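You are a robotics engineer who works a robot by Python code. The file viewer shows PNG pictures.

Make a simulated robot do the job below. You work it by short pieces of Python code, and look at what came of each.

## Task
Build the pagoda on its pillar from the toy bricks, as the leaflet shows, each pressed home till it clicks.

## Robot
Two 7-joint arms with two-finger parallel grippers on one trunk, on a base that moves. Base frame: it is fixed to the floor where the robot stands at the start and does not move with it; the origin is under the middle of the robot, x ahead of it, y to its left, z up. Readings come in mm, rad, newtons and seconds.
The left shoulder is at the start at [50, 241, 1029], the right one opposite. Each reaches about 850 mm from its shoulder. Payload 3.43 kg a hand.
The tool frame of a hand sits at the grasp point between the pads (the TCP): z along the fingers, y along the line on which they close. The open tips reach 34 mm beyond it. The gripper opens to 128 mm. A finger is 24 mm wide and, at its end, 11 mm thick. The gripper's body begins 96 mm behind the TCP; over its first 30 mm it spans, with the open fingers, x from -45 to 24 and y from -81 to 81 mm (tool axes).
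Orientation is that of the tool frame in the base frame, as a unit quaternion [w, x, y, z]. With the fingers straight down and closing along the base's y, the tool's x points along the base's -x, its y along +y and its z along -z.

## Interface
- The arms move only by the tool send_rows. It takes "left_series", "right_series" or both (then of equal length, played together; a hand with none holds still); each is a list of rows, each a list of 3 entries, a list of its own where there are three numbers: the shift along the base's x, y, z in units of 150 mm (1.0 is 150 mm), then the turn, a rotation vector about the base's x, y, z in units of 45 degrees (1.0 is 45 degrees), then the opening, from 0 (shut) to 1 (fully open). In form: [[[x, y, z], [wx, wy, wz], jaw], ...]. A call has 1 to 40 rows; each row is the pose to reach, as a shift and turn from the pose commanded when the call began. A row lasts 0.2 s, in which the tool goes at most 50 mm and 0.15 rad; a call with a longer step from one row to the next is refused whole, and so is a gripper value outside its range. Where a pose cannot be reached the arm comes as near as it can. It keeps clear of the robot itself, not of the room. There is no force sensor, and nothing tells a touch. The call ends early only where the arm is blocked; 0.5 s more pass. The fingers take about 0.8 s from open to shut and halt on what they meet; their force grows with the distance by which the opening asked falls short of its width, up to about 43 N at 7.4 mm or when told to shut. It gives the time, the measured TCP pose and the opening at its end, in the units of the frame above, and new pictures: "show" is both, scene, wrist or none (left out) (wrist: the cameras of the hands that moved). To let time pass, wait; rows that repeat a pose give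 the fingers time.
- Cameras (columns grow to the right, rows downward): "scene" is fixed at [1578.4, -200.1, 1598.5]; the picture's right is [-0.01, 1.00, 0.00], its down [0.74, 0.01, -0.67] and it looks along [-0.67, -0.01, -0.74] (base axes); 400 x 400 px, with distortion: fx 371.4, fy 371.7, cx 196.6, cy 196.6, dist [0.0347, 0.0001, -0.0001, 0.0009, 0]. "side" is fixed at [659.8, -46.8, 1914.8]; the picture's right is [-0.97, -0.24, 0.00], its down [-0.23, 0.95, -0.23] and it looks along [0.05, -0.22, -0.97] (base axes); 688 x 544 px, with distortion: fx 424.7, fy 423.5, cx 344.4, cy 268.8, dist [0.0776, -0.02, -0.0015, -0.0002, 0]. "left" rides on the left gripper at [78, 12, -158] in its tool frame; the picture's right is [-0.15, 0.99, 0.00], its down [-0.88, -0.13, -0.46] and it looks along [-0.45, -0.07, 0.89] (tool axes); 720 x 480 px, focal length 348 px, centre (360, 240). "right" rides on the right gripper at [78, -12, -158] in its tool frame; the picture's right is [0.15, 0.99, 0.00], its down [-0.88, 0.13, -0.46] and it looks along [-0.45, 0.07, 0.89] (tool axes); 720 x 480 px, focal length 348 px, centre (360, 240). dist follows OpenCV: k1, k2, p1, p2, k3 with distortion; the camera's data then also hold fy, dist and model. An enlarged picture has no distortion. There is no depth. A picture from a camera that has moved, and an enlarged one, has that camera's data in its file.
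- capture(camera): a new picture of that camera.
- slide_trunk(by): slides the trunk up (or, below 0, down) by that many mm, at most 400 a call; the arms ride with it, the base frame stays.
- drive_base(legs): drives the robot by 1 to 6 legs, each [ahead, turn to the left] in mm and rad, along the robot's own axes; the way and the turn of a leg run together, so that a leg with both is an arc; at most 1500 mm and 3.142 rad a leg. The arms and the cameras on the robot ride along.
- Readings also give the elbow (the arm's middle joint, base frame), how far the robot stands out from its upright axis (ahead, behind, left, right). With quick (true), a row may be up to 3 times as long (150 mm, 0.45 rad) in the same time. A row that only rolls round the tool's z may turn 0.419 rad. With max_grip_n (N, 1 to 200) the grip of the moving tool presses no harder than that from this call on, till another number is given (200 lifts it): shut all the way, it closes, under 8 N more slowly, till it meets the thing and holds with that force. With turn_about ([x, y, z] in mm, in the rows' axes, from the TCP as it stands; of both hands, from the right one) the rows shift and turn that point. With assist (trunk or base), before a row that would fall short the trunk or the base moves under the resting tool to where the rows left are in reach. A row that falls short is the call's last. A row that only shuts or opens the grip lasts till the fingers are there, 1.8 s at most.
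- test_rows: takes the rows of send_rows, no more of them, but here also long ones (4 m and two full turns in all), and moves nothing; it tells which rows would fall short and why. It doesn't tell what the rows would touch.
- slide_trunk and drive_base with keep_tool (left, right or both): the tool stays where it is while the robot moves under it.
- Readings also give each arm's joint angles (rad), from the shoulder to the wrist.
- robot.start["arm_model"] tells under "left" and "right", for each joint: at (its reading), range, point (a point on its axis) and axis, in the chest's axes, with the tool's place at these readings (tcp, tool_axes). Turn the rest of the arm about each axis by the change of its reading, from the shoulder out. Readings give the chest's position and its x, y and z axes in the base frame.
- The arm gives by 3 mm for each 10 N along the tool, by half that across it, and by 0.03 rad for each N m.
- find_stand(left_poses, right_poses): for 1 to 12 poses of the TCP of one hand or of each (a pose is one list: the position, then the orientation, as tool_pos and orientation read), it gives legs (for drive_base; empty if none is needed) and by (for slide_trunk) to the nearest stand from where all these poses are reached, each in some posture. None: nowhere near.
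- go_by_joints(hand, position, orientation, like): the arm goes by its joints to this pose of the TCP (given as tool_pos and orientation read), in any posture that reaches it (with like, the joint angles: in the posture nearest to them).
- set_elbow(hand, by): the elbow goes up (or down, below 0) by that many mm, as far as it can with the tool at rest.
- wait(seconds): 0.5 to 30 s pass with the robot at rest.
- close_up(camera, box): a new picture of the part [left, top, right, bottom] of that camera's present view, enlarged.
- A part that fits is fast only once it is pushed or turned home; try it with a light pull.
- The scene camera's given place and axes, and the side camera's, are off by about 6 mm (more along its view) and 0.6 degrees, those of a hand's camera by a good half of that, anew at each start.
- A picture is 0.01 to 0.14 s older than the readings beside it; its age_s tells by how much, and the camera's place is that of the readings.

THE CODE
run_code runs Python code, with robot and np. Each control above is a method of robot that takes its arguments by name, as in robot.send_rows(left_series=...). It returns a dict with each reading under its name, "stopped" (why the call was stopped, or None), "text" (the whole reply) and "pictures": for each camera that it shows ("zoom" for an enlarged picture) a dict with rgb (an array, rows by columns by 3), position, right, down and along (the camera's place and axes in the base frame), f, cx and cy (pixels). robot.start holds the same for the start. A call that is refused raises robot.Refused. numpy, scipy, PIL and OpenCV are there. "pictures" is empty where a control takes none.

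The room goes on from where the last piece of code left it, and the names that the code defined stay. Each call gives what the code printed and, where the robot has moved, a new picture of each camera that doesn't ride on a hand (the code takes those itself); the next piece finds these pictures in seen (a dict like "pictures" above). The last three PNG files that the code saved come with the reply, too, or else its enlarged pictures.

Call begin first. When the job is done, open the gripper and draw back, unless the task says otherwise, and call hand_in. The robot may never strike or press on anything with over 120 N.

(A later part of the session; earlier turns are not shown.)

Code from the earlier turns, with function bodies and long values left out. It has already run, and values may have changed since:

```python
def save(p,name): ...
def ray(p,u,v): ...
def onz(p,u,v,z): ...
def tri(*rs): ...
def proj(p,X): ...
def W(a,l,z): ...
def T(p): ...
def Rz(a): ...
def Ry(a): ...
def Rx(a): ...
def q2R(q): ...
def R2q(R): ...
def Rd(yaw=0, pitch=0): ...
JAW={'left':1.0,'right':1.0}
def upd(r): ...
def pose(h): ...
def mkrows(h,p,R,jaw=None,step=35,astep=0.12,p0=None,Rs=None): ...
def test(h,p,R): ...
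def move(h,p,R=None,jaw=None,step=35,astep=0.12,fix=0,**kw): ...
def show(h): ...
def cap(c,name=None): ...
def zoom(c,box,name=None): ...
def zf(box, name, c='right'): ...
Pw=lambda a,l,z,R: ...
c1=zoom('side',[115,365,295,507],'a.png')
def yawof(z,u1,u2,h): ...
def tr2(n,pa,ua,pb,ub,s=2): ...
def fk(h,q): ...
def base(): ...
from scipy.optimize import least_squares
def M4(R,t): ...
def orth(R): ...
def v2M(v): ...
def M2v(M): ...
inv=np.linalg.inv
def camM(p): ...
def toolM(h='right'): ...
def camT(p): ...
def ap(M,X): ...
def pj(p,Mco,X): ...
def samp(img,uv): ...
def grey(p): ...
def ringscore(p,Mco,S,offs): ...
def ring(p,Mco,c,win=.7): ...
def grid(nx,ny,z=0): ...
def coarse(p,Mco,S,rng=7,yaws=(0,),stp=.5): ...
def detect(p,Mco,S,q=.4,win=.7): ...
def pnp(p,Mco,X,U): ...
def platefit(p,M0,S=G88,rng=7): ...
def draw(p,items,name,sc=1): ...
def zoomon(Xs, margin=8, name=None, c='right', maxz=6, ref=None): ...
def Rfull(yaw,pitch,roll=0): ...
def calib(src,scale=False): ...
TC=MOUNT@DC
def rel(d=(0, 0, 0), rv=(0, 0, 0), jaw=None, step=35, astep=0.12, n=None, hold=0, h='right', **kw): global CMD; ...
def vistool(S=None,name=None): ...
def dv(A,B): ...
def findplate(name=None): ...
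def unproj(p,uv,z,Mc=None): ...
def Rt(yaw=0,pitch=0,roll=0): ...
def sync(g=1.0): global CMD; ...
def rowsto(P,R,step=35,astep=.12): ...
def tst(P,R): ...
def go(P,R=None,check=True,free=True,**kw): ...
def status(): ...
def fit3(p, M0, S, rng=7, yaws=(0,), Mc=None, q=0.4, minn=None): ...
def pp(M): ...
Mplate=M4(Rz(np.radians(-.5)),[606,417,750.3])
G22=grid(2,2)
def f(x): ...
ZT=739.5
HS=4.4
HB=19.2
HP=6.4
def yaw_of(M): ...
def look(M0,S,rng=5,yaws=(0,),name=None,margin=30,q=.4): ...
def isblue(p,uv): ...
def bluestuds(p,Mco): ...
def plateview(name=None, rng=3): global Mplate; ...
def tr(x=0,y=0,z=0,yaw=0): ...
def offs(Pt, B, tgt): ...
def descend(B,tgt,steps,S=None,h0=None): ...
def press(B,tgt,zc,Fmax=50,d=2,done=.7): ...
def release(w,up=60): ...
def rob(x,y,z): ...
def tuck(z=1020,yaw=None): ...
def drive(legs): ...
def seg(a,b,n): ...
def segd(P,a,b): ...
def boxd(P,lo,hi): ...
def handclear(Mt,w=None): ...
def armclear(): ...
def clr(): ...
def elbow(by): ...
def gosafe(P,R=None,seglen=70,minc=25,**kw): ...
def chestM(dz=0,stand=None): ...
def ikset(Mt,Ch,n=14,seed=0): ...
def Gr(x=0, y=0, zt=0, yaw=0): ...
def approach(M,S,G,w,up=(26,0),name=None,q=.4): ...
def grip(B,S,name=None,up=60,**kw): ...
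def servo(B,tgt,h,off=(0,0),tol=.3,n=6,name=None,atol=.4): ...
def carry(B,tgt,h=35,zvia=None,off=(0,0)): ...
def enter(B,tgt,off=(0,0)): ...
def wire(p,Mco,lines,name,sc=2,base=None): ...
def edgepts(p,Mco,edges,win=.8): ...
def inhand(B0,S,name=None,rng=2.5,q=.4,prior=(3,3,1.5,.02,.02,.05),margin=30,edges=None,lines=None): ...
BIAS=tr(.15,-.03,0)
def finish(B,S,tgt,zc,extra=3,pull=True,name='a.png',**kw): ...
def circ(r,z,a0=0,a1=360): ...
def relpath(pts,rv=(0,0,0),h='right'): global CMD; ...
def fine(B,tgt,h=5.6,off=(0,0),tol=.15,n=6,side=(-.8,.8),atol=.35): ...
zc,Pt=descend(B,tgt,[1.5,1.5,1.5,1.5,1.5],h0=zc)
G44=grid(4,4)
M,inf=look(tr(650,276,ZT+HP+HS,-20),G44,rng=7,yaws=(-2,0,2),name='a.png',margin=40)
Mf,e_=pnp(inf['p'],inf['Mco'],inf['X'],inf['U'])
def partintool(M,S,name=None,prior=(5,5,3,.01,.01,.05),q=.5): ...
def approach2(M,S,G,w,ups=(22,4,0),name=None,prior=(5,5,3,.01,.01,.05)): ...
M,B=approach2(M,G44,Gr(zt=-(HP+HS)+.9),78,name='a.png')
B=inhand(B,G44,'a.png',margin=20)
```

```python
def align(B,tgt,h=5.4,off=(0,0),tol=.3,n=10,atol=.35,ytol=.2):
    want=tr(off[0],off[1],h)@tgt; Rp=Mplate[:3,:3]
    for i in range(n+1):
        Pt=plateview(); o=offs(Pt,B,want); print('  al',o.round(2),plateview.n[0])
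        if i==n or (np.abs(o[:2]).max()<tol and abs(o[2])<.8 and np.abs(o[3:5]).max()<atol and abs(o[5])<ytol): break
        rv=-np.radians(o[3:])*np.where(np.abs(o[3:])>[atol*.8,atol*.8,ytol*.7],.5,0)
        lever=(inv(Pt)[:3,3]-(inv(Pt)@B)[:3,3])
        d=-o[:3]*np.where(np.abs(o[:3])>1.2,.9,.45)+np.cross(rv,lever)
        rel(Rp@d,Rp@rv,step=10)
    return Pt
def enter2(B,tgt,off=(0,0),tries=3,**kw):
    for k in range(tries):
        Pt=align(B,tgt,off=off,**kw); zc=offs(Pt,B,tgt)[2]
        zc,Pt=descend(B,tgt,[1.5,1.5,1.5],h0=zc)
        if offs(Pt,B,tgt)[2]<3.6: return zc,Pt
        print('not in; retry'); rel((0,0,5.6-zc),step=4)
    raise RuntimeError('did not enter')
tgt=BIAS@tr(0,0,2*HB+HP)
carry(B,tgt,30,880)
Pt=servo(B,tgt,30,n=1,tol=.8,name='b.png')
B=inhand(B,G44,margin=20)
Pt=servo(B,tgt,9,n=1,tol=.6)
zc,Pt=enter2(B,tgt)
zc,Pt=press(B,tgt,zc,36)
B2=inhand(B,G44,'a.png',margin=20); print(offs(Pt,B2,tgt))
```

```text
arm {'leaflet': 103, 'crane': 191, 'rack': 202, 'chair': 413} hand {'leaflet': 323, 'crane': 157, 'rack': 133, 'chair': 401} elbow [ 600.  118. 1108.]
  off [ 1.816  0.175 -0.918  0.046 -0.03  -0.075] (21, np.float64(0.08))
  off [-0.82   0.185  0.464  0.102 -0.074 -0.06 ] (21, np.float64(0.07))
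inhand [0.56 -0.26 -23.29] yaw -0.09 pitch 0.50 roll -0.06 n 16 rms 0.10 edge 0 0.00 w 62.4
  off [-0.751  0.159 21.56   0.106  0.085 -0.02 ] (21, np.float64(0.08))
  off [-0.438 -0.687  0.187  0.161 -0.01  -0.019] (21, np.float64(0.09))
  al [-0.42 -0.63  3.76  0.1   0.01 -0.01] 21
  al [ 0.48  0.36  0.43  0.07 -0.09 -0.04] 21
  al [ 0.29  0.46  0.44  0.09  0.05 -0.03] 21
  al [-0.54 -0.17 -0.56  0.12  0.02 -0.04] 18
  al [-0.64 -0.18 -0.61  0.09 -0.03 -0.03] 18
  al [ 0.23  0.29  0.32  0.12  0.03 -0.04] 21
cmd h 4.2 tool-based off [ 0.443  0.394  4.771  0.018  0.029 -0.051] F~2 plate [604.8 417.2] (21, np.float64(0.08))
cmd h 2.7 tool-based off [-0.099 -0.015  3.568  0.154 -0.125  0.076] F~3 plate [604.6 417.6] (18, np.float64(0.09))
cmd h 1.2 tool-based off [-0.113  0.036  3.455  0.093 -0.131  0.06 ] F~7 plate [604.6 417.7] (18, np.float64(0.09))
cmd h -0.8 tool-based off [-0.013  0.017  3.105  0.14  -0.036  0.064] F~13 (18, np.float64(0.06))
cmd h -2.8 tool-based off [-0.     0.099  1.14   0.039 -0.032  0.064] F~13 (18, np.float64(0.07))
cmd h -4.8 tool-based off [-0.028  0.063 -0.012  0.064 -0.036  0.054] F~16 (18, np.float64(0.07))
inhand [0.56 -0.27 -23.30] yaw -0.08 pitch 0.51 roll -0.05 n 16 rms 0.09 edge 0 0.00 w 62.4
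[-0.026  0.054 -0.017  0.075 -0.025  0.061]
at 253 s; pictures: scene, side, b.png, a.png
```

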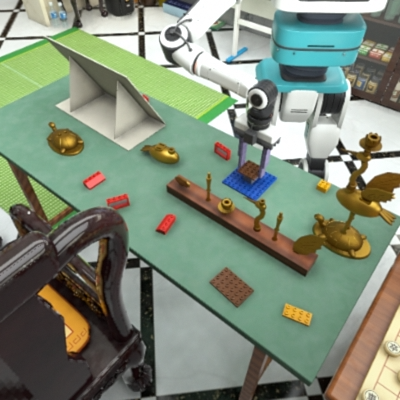

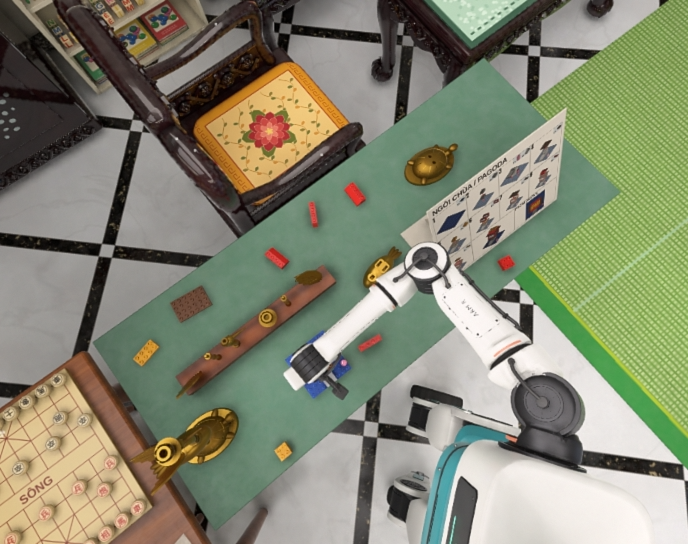

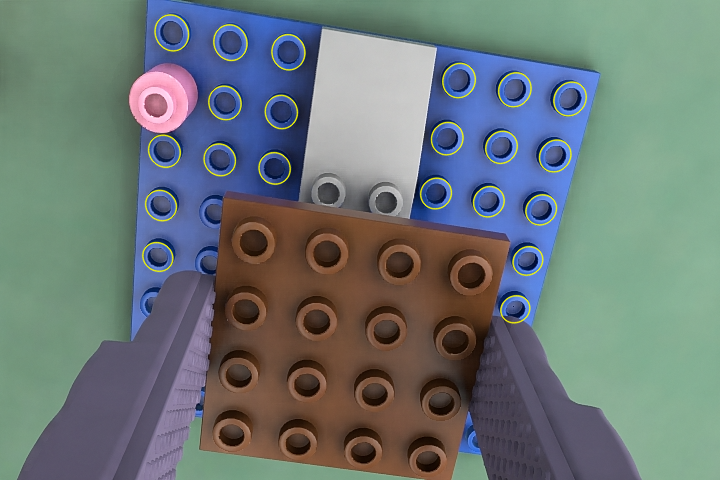

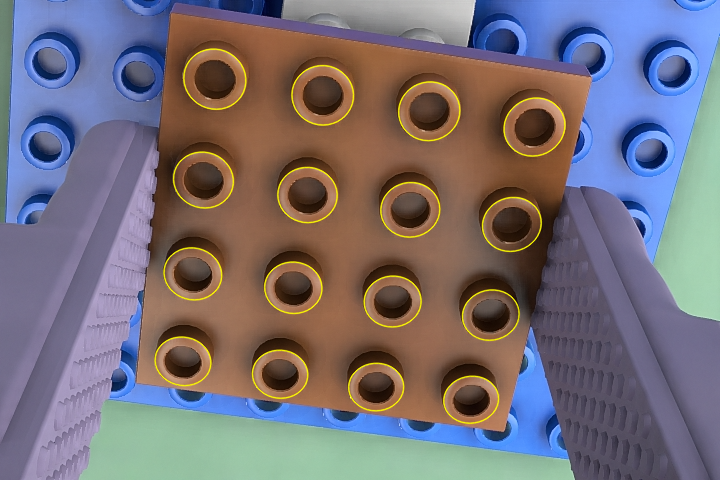

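```python
B2=finish(B,G44,tgt,zc,name=None,margin=20)
release(78,60)
print(yawof(c1,(620,333),(640,317),23))
yy=yawof(c1,(620,333),(640,317),23)[1]; yy=(yy+45)%90-45; print(yy)
gosafe([550,500,890],Rt(10)); gosafe([489,615,850],Rt(yy)); clr(); status()
M,inf=look(tr(489,615,ZT+HB+HS,yy),G22,rng=9,yaws=(-4,0,4),name='a.png'); print(pp(M),inf['n'],inf['rms'])
```

```text
cmd h -7.8 tool-based off [-0.004  0.052  0.081  0.105 -0.028  0.07 ] F~26 plate [603.9 418. ] (18, np.float64(0.06))
inhand [0.56 -0.27 -23.30] yaw -0.08 pitch 0.49 roll -0.02 n 16 rms 0.10 edge 0 0.00 w 62.4
pressed [-0.001  0.04   0.071  0.139 -0.032  0.083]
unloaded [-0.092  0.021  0.154  0.14  -0.117  0.085]
pulled 2.5 [-0.075  0.038  0.156  0.104 -0.115  0.08 ]
(array([494.935, 614.397, 762.5  ]), np.float64(-90.9), np.float64(16.1))
-0.9000000000000057
arm {'leaflet': 283, 'crane': 91, 'rack': 238, 'chair': 453} hand {'leaflet': 532, 'crane': 81, 'rack': 231, 'chair': 539} elbow [ 550.  320. 1093.]
cmd [489.136 614.794 849.985] read-cmd [ 0.772 -1.166 -0.085 -0.123  0.061 -0.01 ] w 77.7 j [1.141, 0.084, -1.422, 1.332, -2.012, 1.571, -1.293] elbow [ 550.  320. 1093.] chest z 1221.2
[490.02 617.07 763.10] yaw -0.93 pitch 0.00 roll 0.00 4 0.07
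at 261 s; pictures: scene, side, a.png
```

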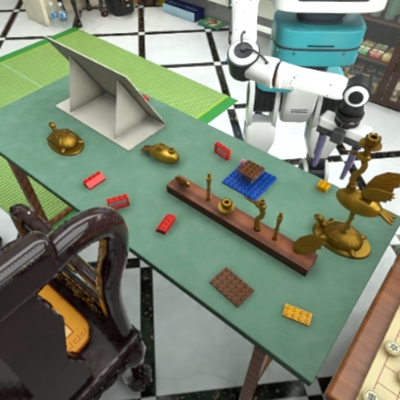

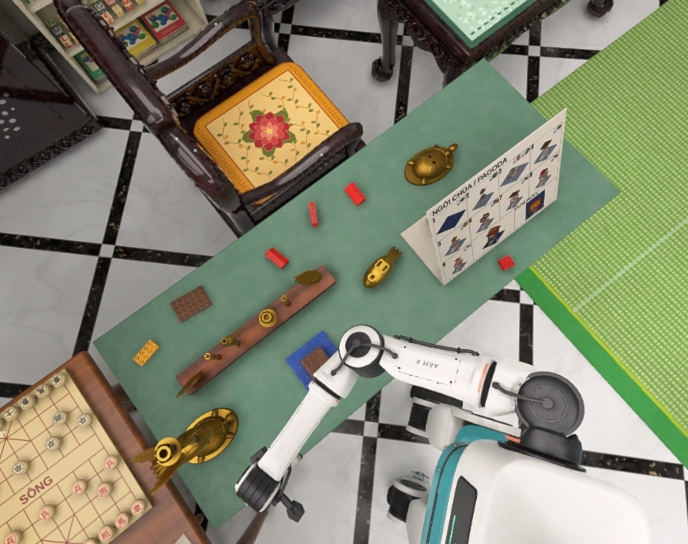

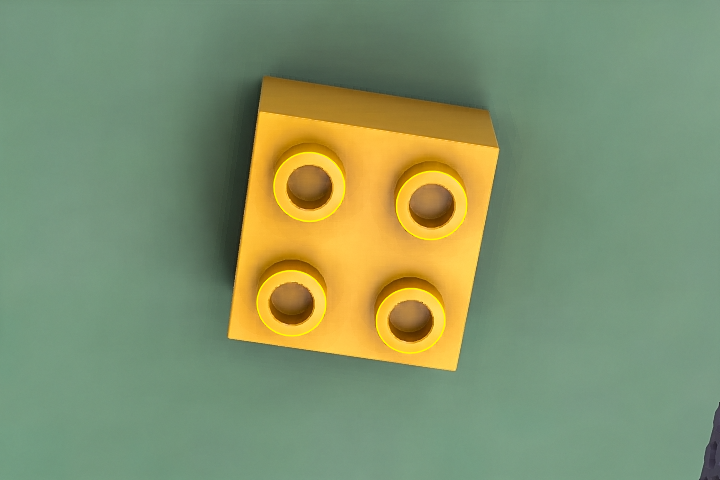

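```python
M,B=approach2(M,G22,Gr(zt=-(HB+HS)+8),48,ups=(26,0))
B=grip(B,G22,up=70)
tgt=BIAS@tr(0,0,3*HB+HP)
carry(B,tgt,30,900)
Pt=servo(B,tgt,30,n=1,tol=.8,name='b.png')
B=inhand(B,G22)
Pt=servo(B,tgt,9,n=1,tol=.6)
zc,Pt=enter2(B,tgt)
zc,Pt=press(B,tgt,zc,36)
B2=inhand(B,G22,'a.png'); print(offs(Pt,B2,tgt))
```

```text
to grasp (part axes) [  0.381  -0.571 -24.848   0.152  -0.029  -0.147] n 4 89
to grasp (part axes) [-0.245  0.247 -0.177 -0.002 -0.207 -0.175] n 4 94
inhand [0.37 -0.28 -18.33] yaw 0.42 pitch 0.08 roll -0.17 n 4 rms 0.04 edge 0 0.00 w 30.4
inhand [0.37 -0.25 -18.33] yaw 0.43 pitch -0.02 roll -0.09 n 4 rms 0.03 edge 0 0.00 w 30.4
arm {'leaflet': 104, 'crane': 194, 'rack': 213, 'chair': 417} hand {'leaflet': 323, 'crane': 157, 'rack': 134, 'chair': 402} elbow [ 601.  116. 1112.]
  off [-0.548  0.91  -1.098 -0.006  0.054  0.196] (26, np.float64(0.07))
  off [ 0.028 -0.269 -0.356 -0.006  0.066  0.17 ] (26, np.float64(0.08))
inhand [0.48 -0.24 -18.60] yaw 0.28 pitch -0.16 roll -0.21 n 4 rms 0.04 edge 0 0.00 w 30.4
  off [ 0.228 -0.188 20.415 -0.181 -0.012  0.021] (26, np.float64(0.08))
  off [-0.718  0.564  1.065 -0.202  0.011  0.04 ] (25, np.float64(0.07))
  al [-0.74  0.47  4.64 -0.12 -0.01  0.05] 25
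  al [ 0.14 -0.09  0.57 -0.06 -0.06  0.02] 25
cmd h 4.5 tool-based off [ 0.298 -0.007  4.014 -0.066 -0.05   0.04 ] F~-2 plate [605.1 417.9] (25, np.float64(0.08))
cmd h 3.0 tool-based off [ 0.403  0.055  3.364 -0.1   -0.047  0.012] F~1 plate [604.9 417.9] (25, np.float64(0.07))
cmd h 1.5 tool-based off [ 0.394  0.073  2.987 -0.107 -0.057  0.02 ] F~5 plate [604.8 417.9] (25, np.float64(0.07))
cmd h -0.5 tool-based off [ 0.392  0.068  2.763 -0.096 -0.078  0.027] F~11 (25, np.float64(0.06))
cmd h -2.5 tool-based off [ 0.375  0.081  2.524 -0.113 -0.111  0.025] F~17 (25, np.float64(0.07))
cmd h -4.5 tool-based off [ 0.396  0.096 -0.272 -0.128 -0.09   0.037] F~14 (25, np.float64(0.07))
inhand [0.47 -0.24 -18.59] yaw 0.29 pitch -0.07 roll -0.22 n 4 rms 0.03 edge 0 0.00 w 30.4
[ 0.393  0.089 -0.266 -0.138 -0.004  0.047]
at 277 s; pictures: scene, side, b.png, a.png
```

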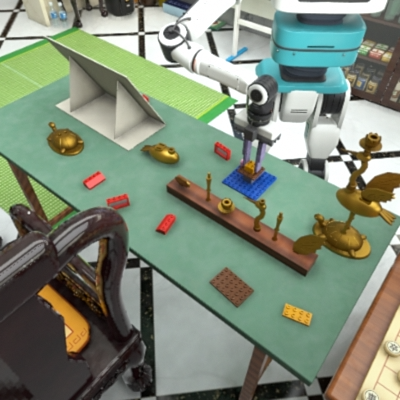

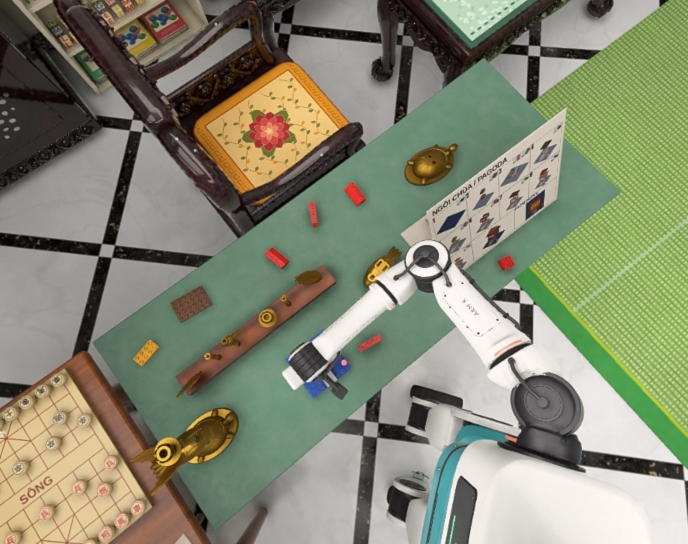

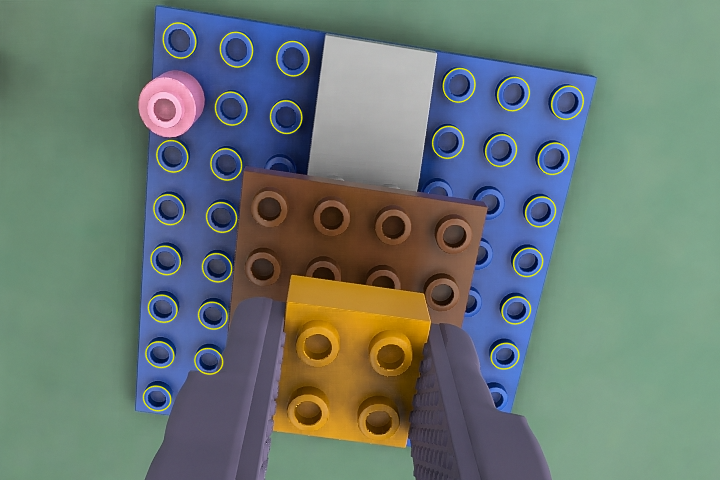

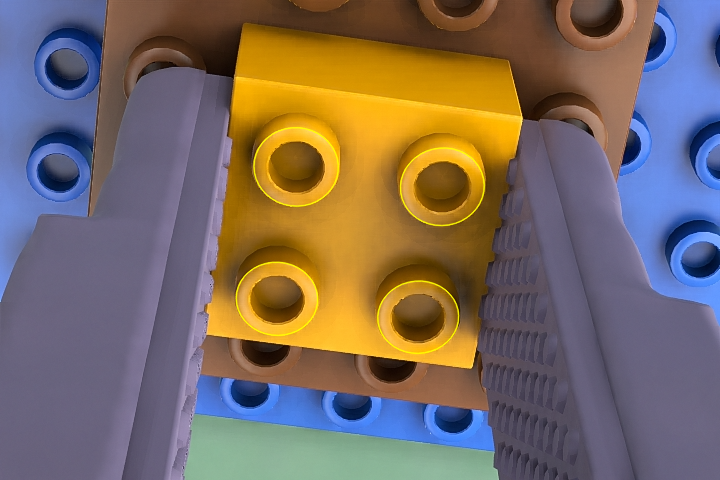

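```python
B2=finish(B,G22,tgt,zc,name=None)
release(48,60)
G14=grid(1,4)
HW=2*HB
gosafe([560,275,890],Rt(-8.2)); clr(); status()
M,inf=look(tr(556,275,ZT+HW+HS,-8.2),G14,rng=7,yaws=(-3,0,3),name='a.png'); print(pp(M),inf['n'],inf['rms']); Mw1=M
gosafe([610,268,880],Rt(-8.2)); 
p=zoomon(ap(M,[[0,-32,0],[0,32,-42]]),20,'b.png'); pw1=p
gosafe([485,285,880],Rt(-8.2,-10))
p=zoomon(ap(M,[[0,-32,0],[0,32,-42]]),20,'c.png'); pw2=p
```

```text
cmd h -7.5 tool-based off [ 0.349  0.098 -0.329 -0.133 -0.192  0.044] F~24 plate [605.6 416.7] (25, np.float64(0.07))
inhand [0.48 -0.24 -18.61] yaw 0.28 pitch -0.08 roll -0.25 n 4 rms 0.07 edge 0 0.00 w 30.4
pressed [ 0.354  0.091 -0.341 -0.166 -0.114  0.043]
unloaded [ 0.33   0.058 -0.282 -0.154 -0.107  0.027]
pulled 2.5 [ 0.306  0.096 -0.289 -0.197 -0.152  0.026]
arm {'leaflet': 138, 'crane': 345, 'rack': 280, 'chair': 470} hand {'leaflet': 193, 'crane': 306, 'rack': 187, 'chair': 440} elbow [ 557.  -23. 1165.]
cmd [559.876 274.909 890.195] read-cmd [-0.7   -0.514  1.105  0.213 -0.044  0.116] w 48.4 j [0.96, 1.286, -1.269, 2.307, -1.888, 1.466, -1.37] elbow [ 557.  -23. 1165.] chest z 1218.9
[558.98 276.06 782.30] yaw -8.85 pitch 0.00 roll 0.00 4 0.42
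at 286 s; pictures: scene, side, a.png, b.png, c.png
```

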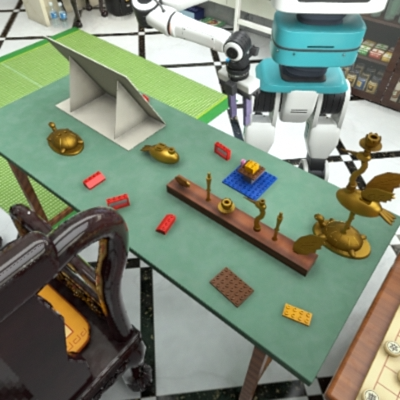

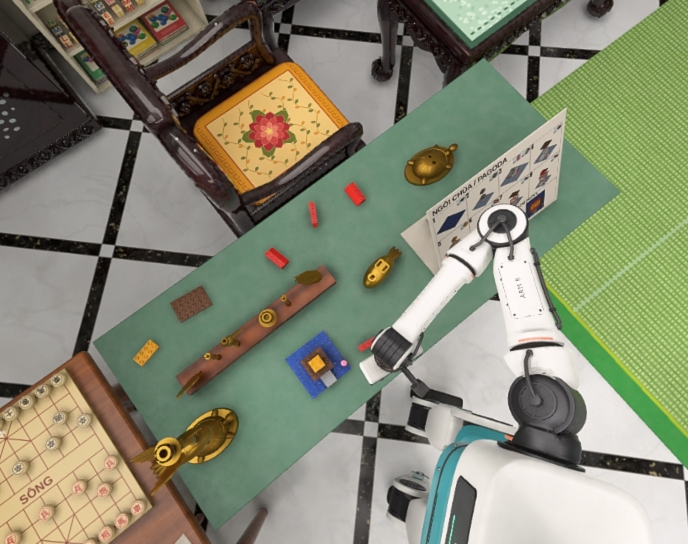

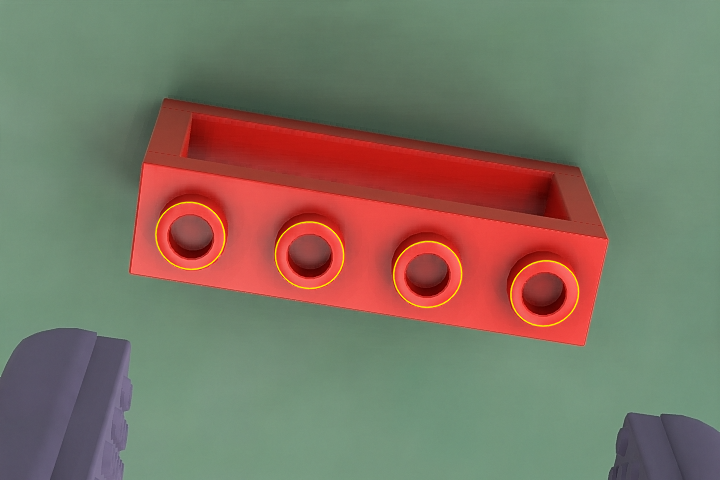

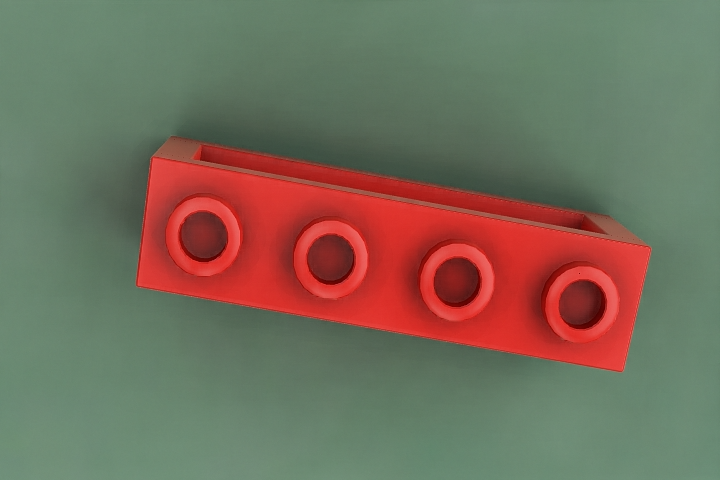

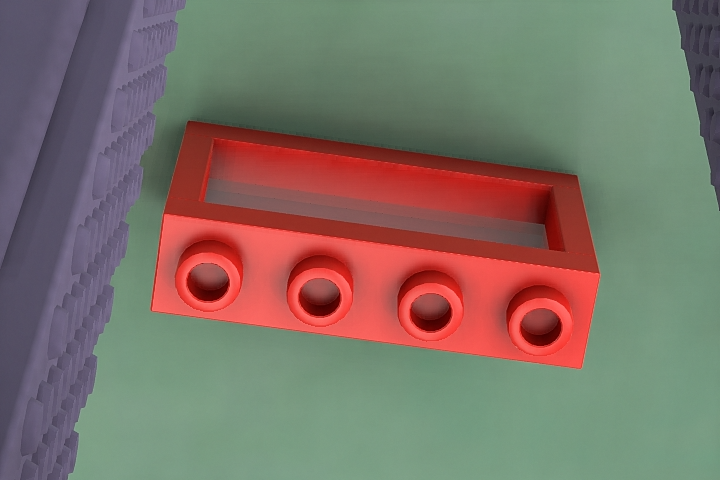

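```python
Mw,inf=fit3(pw2,Mw1,G14,4); Mc=Mw@inv(inf['Mco'])
for zz_ in (4,5,6,7):
    P=unproj(pw2,[(552,186),(546,223),(213,139),(207,181)],ZT+zz_,Mc); print(zz_,ap(inv(Mw),P)[:,:2].round(1).tolist())
gosafe([559,276,880],Rt(-8.85))
PW=(5,5,3,.01,.001,.05)
M,B=approach2(Mw1,G14,Gr(zt=-(HW+HS)+10),78,ups=(45,0),prior=PW)
WL=[[(7.75,-31.75,-HS),(7.75,31.75,-HS),(-7.75,31.75,-HS),(-7.75,-31.75,-HS),(7.75,-31.75,-HS)],[(-7.75,-31.75,-HS),(-7.75,-31.75,-HS-HW),(-7.75,31.75,-HS-HW),(-7.75,31.75,-HS)]]
EW=[[(7.75,-26,-HS),(7.75,26,-HS)],[(-7.75,-26,-HS-HW),(-7.75,26,-HS-HW)]]
B0=inhand(B,G14,prior=PW,margin=35); Be=inhand(B0,G14,'a.png',prior=(5,5,3,.01,.03,.05),edges=EW,lines=WL)
rel(jaw=0,hold=1); B=inhand(B0,G14,prior=PW,margin=35)
rel((0,0,70),step=20); B=inhand(B,G14,prior=PW,margin=35); Be2=inhand(B,G14,'b.png',prior=(5,5,3,.01,.03,.05),edges=EW,lines=WL)
```

```text
4 [[-6.6, 27.4], [-0.1, 27.5], [-6.4, -27.2], [0.8, -27.3]]
5 [[-7.0, 27.2], [-0.5, 27.4], [-6.8, -27.2], [0.4, -27.2]]
6 [[-7.3, 27.1], [-0.9, 27.2], [-7.2, -27.2], [-0.0, -27.2]]
7 [[-7.7, 26.9], [-1.3, 27.1], [-7.6, -27.1], [-0.4, -27.2]]
to grasp (part axes) [  1.654  -0.59  -43.711   0.606   0.034   0.167] n 4 120
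to grasp (part axes) [-0.231  0.237 -0.84   0.094  0.105  0.008] n 4 111
inhand [-0.24 0.24 -2.04] yaw -0.01 pitch 0.11 roll 0.08 n 4 rms 0.02 edge 0 0.00 w 78.6
inhand [-0.27 0.24 -1.90] yaw -0.08 pitch -0.34 roll -0.04 n 4 rms 0.14 edge 67 0.40 w 78.6
inhand [-0.28 -0.26 -1.80] yaw -0.03 pitch 0.11 roll -0.00 n 4 rms 0.06 edge 0 0.00 w 62.4
inhand [-0.31 -0.27 -1.74] yaw -0.02 pitch 0.11 roll 0.05 n 4 rms 0.02 edge 0 0.00 w 62.4
inhand [-0.34 -0.27 -1.63] yaw -0.08 pitch -0.33 roll -0.12 n 4 rms 0.12 edge 68 0.58 w 62.4
at 294 s; pictures: scene, side, a.png, b.png
```

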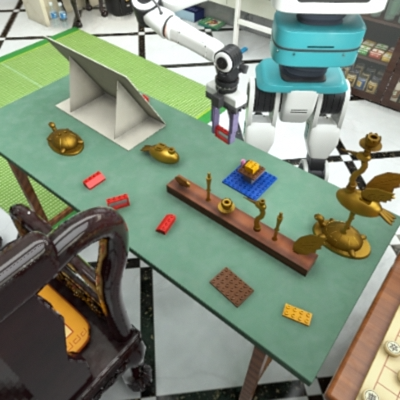

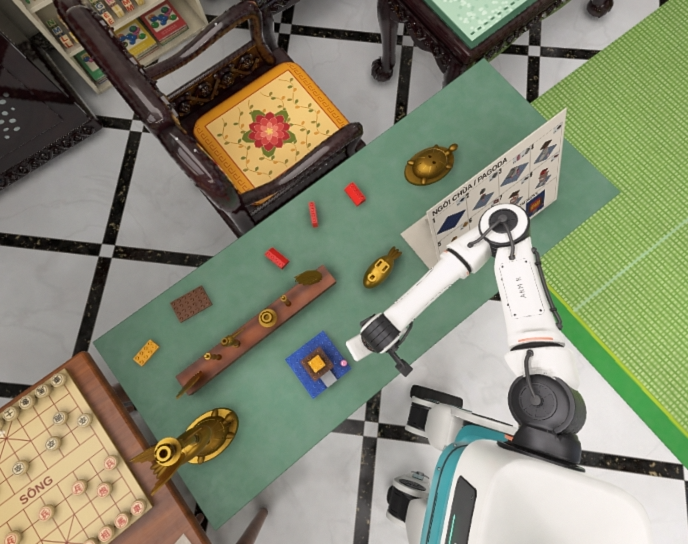

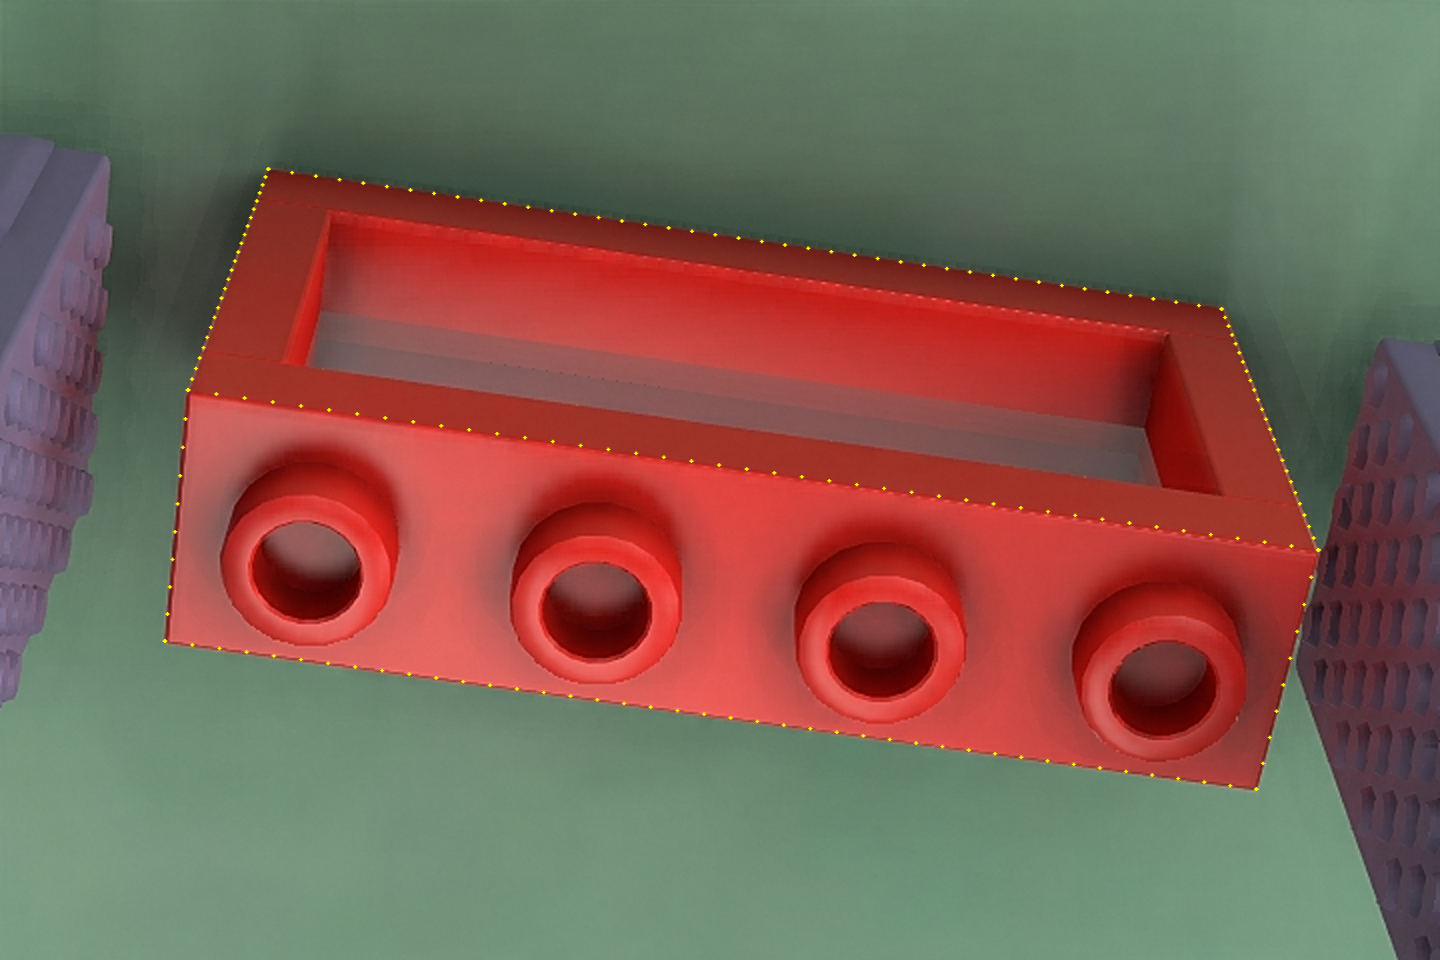

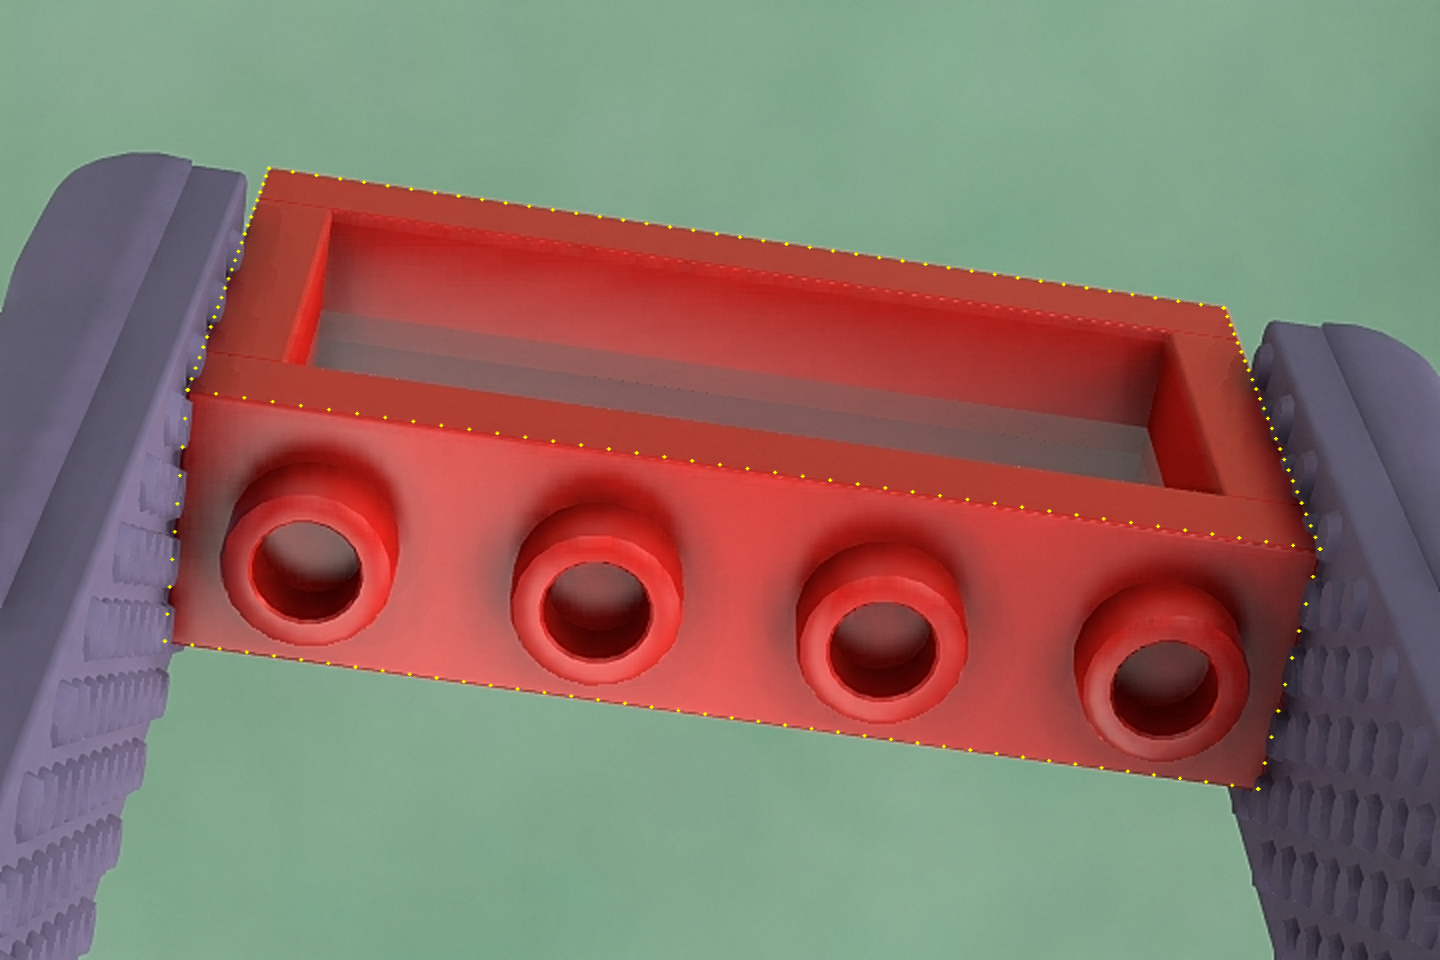

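```python
def seatcheck(studs,label=''):
    # where built studs (plate frame) appear against the blue plate, in the last plate picture
    p=plateview.p; Mco=plateview.Mco; out=[]
    for s in np.array(studs,float):
        o=ring(p,Mco,s,.9)
        if o is not None and o[2]>.55: out.append(o[0][:2]-s[:2])
    out=np.array(out)
    if len(out): print('  seat',label,'n',len(out),'mean',out.mean(0).round(2),'sd',out.std(0).round(2)); return out.mean(0)
    print('  seat',label,'none')
ZB44=2*HB+HP
S44=G44+[0,0,ZB44]; SY=G22+[0,0,ZB44+HB]
B=B@M4(Ry(np.radians(-.2)),[0,0,0]); Bb=B@tr(0,0,-HW)
tgt=tr(.2,0,0)@tr(24,0,ZB44)
carry(Bb,tgt,40,910,off=(2,0))
Pt=servo(Bb,tgt,40,off=(2,0),n=1,tol=.8,name='b.png'); seatcheck(S44,'brown'); seatcheck(SY,'yellow')
Pt=servo(Bb,tgt,27,off=(1.5,0),n=2,tol=.6)
Pt=servo(Bb,tgt,9,off=(1,0),n=1,tol=.6,name='a.png'); seatcheck(S44,'brown'); seatcheck(SY,'yellow')
```

```text
arm {'leaflet': 107, 'crane': 197, 'rack': 207, 'chair': 395} hand {'leaflet': 321, 'crane': 157, 'rack': 109, 'chair': 376} elbow [ 607.  118. 1115.]
  off [ 0.368 -0.12  -0.447 -0.016  0.214  0.209] (26, np.float64(0.06))
  seat brown n 12 mean [0.17 0.05] sd [0.03 0.04]
  seat yellow n 4 mean [0.31 0.05] sd [0.02 0.03]
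  off [ 0.991 -0.068 12.49  -0.046  0.293  0.215] (26, np.float64(0.07))
  off [ 0.707 -0.456  0.368 -0.023  0.154  0.157] (25, np.float64(0.07))
  off [ 0.427 -0.389  0.325  0.009  0.118  0.18 ] (24, np.float64(0.07))
  off [ 0.948 -0.406 18.33   0.022  0.135  0.18 ] (24, np.float64(0.07))
  off [ 0.275  0.265 -0.539  0.039  0.251  0.192] (23, np.float64(0.07))
  seat brown n 8 mean [ 0.23 -0.01] sd [0.03 0.07]
  seat yellow n 4 mean [0.4  0.01] sd [0.   0.02]
at 301 s; pictures: scene, side, b.png, a.png
```

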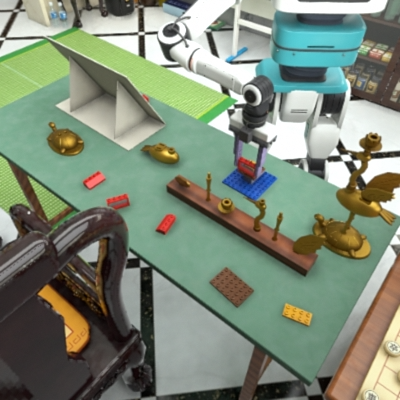

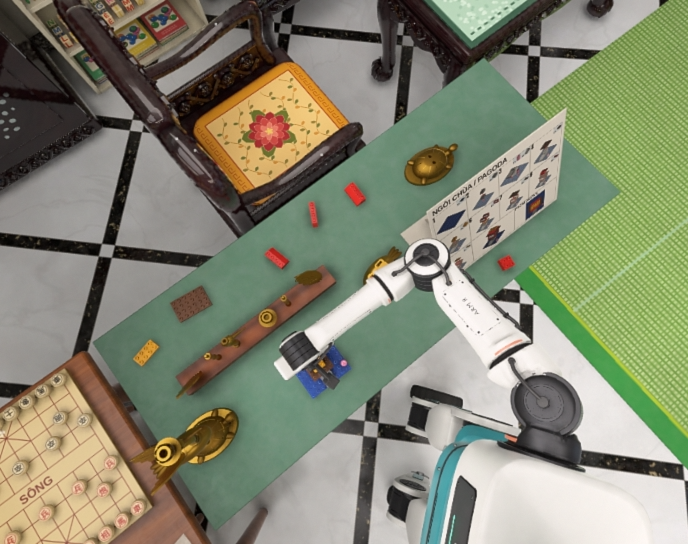

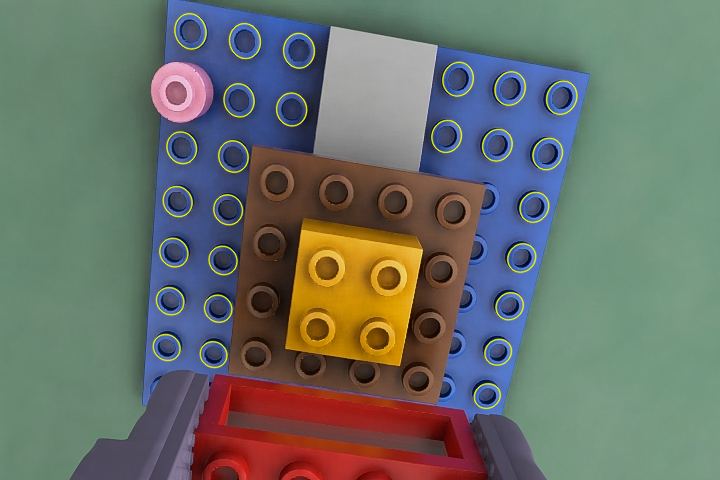

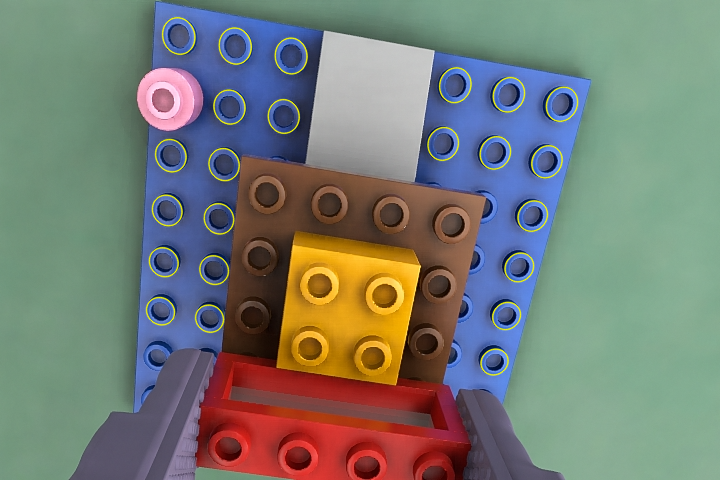

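```python
def pressw(B,tgt,zc,watch,Fmax=32,d=1.5,done=.7,lim=.5):
    ref=seatcheck(watch,'ref')
    while True:
        r=rel((0,0,-d),step=4); zc-=d
        Pt=plateview(); o=offs(Pt,B,tgt); F=(o[2]-zc)/.3
        print('cmd h %.1f'%zc,'off',o,'F~%.0f'%F,plateview.n); m=seatcheck(watch)
        if r.get('stopped') or F>Fmax or o[2]<done or m is None or np.linalg.norm(m-ref)>lim: break
    return zc,Pt
zc,Pt=enter2(Bb,tgt,off=(.15,0))
zc,Pt=pressw(Bb,tgt,zc,np.vstack([S44,SY]))
B2=inhand(B,G14,'a.png',prior=(5,5,3,.01,.03,.05),edges=EW,lines=WL); print(offs(Pt,B2@tr(0,0,-HW),tgt))
```

```text
al [1.11 0.22 3.1  0.08 0.24 0.19] 23
  al [ 0.4  -0.5   0.5  -0.29 -0.04 -0.31] 23
  al [ 0.19  0.07  0.77  0.23 -0.17  0.1 ] 23
cmd h 4.7 tool-based off [ 0.392  0.133  4.158  0.118 -0.198  0.054] F~-2 plate [604.1 418. ] (23, np.float64(0.08))
cmd h 3.2 tool-based off [ 0.187  0.096  3.499  0.134 -0.163  0.004] F~1 plate [604.1 418.3] (23, np.float64(0.05))
cmd h 1.7 tool-based off [ 0.163  0.078  3.438  0.156 -0.224  0.   ] F~6 plate [604.3 418.3] (23, np.float64(0.09))
  seat ref n 12 mean [0.24 0.03] sd [0.07 0.05]
cmd h 0.2 off [ 0.18   0.141  3.282  0.082 -0.194 -0.005] F~10 (23, np.float64(0.09))
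  seat  n 12 mean [0.28 0.09] sd [0.08 0.05]
cmd h -1.3 off [ 0.43   0.245  2.718  0.132 -0.232 -0.003] F~13 (23, np.float64(0.06))
  seat  n 12 mean [0.57 0.17] sd [0.13 0.05]
cmd h -2.8 off [ 0.42   0.252  1.158  0.084 -0.229 -0.012] F~13 (23, np.float64(0.08))
  seat  n 12 mean [0.56 0.17] sd [0.13 0.06]
cmd h -4.3 off [ 0.454  0.264 -0.057  0.034 -0.233 -0.025] F~14 (23, np.float64(0.09))
  seat  n 12 mean [0.6  0.19] sd [0.13 0.06]
inhand [-0.28 -0.27 -1.68] yaw -0.05 pitch -0.37 roll -0.09 n 4 rms 0.07 edge 65 0.67 w 62.4
[ 0.666  0.168  0.004 -0.103 -0.509 -0.063]
at 305 s; pictures: scene, side, a.png
```

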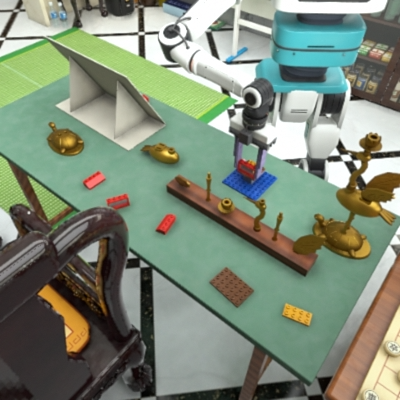

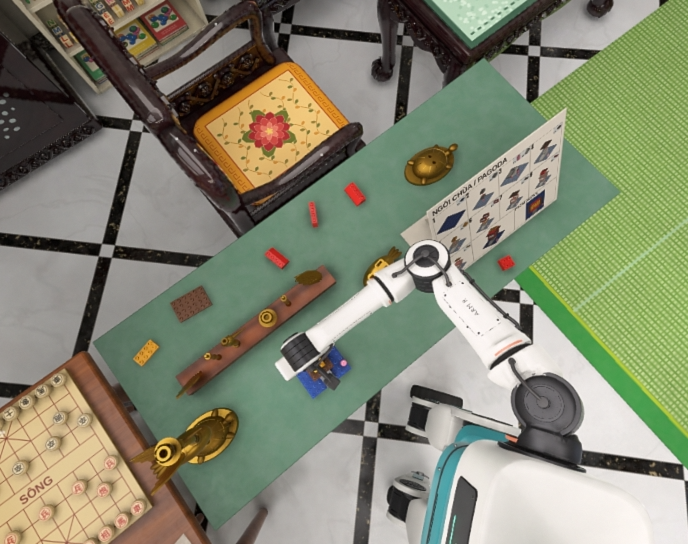

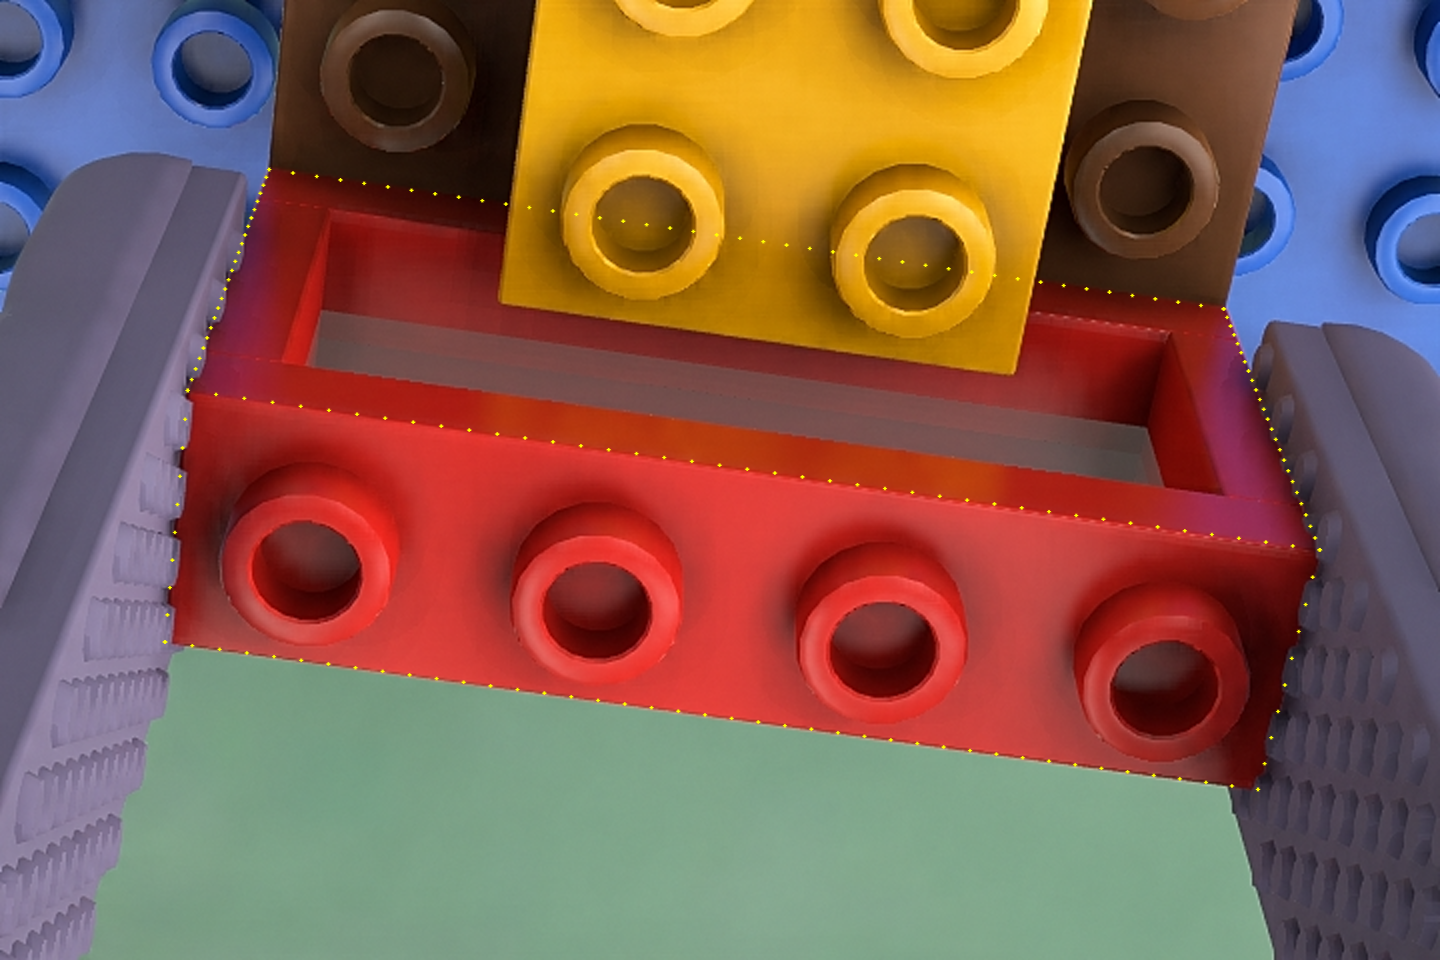

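```python
SA=np.vstack([S44,SY])
zc,Pt=descend(Bb,tgt,[1.2],h0=zc); seatcheck(SA)
rel((0,0,-zc),step=4); Pt=plateview(); print('unloaded',offs(Pt,Bb,tgt)); seatcheck(SA)
release(80,55)
Pt=plateview('a.png'); seatcheck(S44,'brown'); seatcheck(SY,'yellow')
SWb=G14+[24,0,ZB44+HW]; SWf=G14+[-24,0,ZB44+HW]
gosafe([650,418,935]); Pt=plateview('b.png'); seatcheck(S44,'brown'); seatcheck(SY,'yellow'); seatcheck(SWb,'back window')
```

```text
cmd h -5.5 tool-based off [ 0.442  0.228  0.022  0.021 -0.24  -0.022] F~19 plate [604.2 417.5] (23, np.float64(0.08))
  seat  n 12 mean [0.61 0.17] sd [0.14 0.06]
unloaded [ 0.436  0.229  0.021  0.01  -0.221 -0.023]
  seat  n 12 mean [0.59 0.17] sd [0.13 0.06]
  seat brown n 8 mean [0.48 0.15] sd [0.02 0.04]
  seat yellow n 4 mean [0.75 0.23] sd [0.02 0.02]
  seat brown n 8 mean [0.43 0.11] sd [0.04 0.04]
  seat yellow n 4 mean [0.68 0.16] sd [0.01 0.01]
  seat back window n 4 mean [0.46 0.22] sd [0.01 0.02]
at 309 s; pictures: scene, side, a.png, b.png
```

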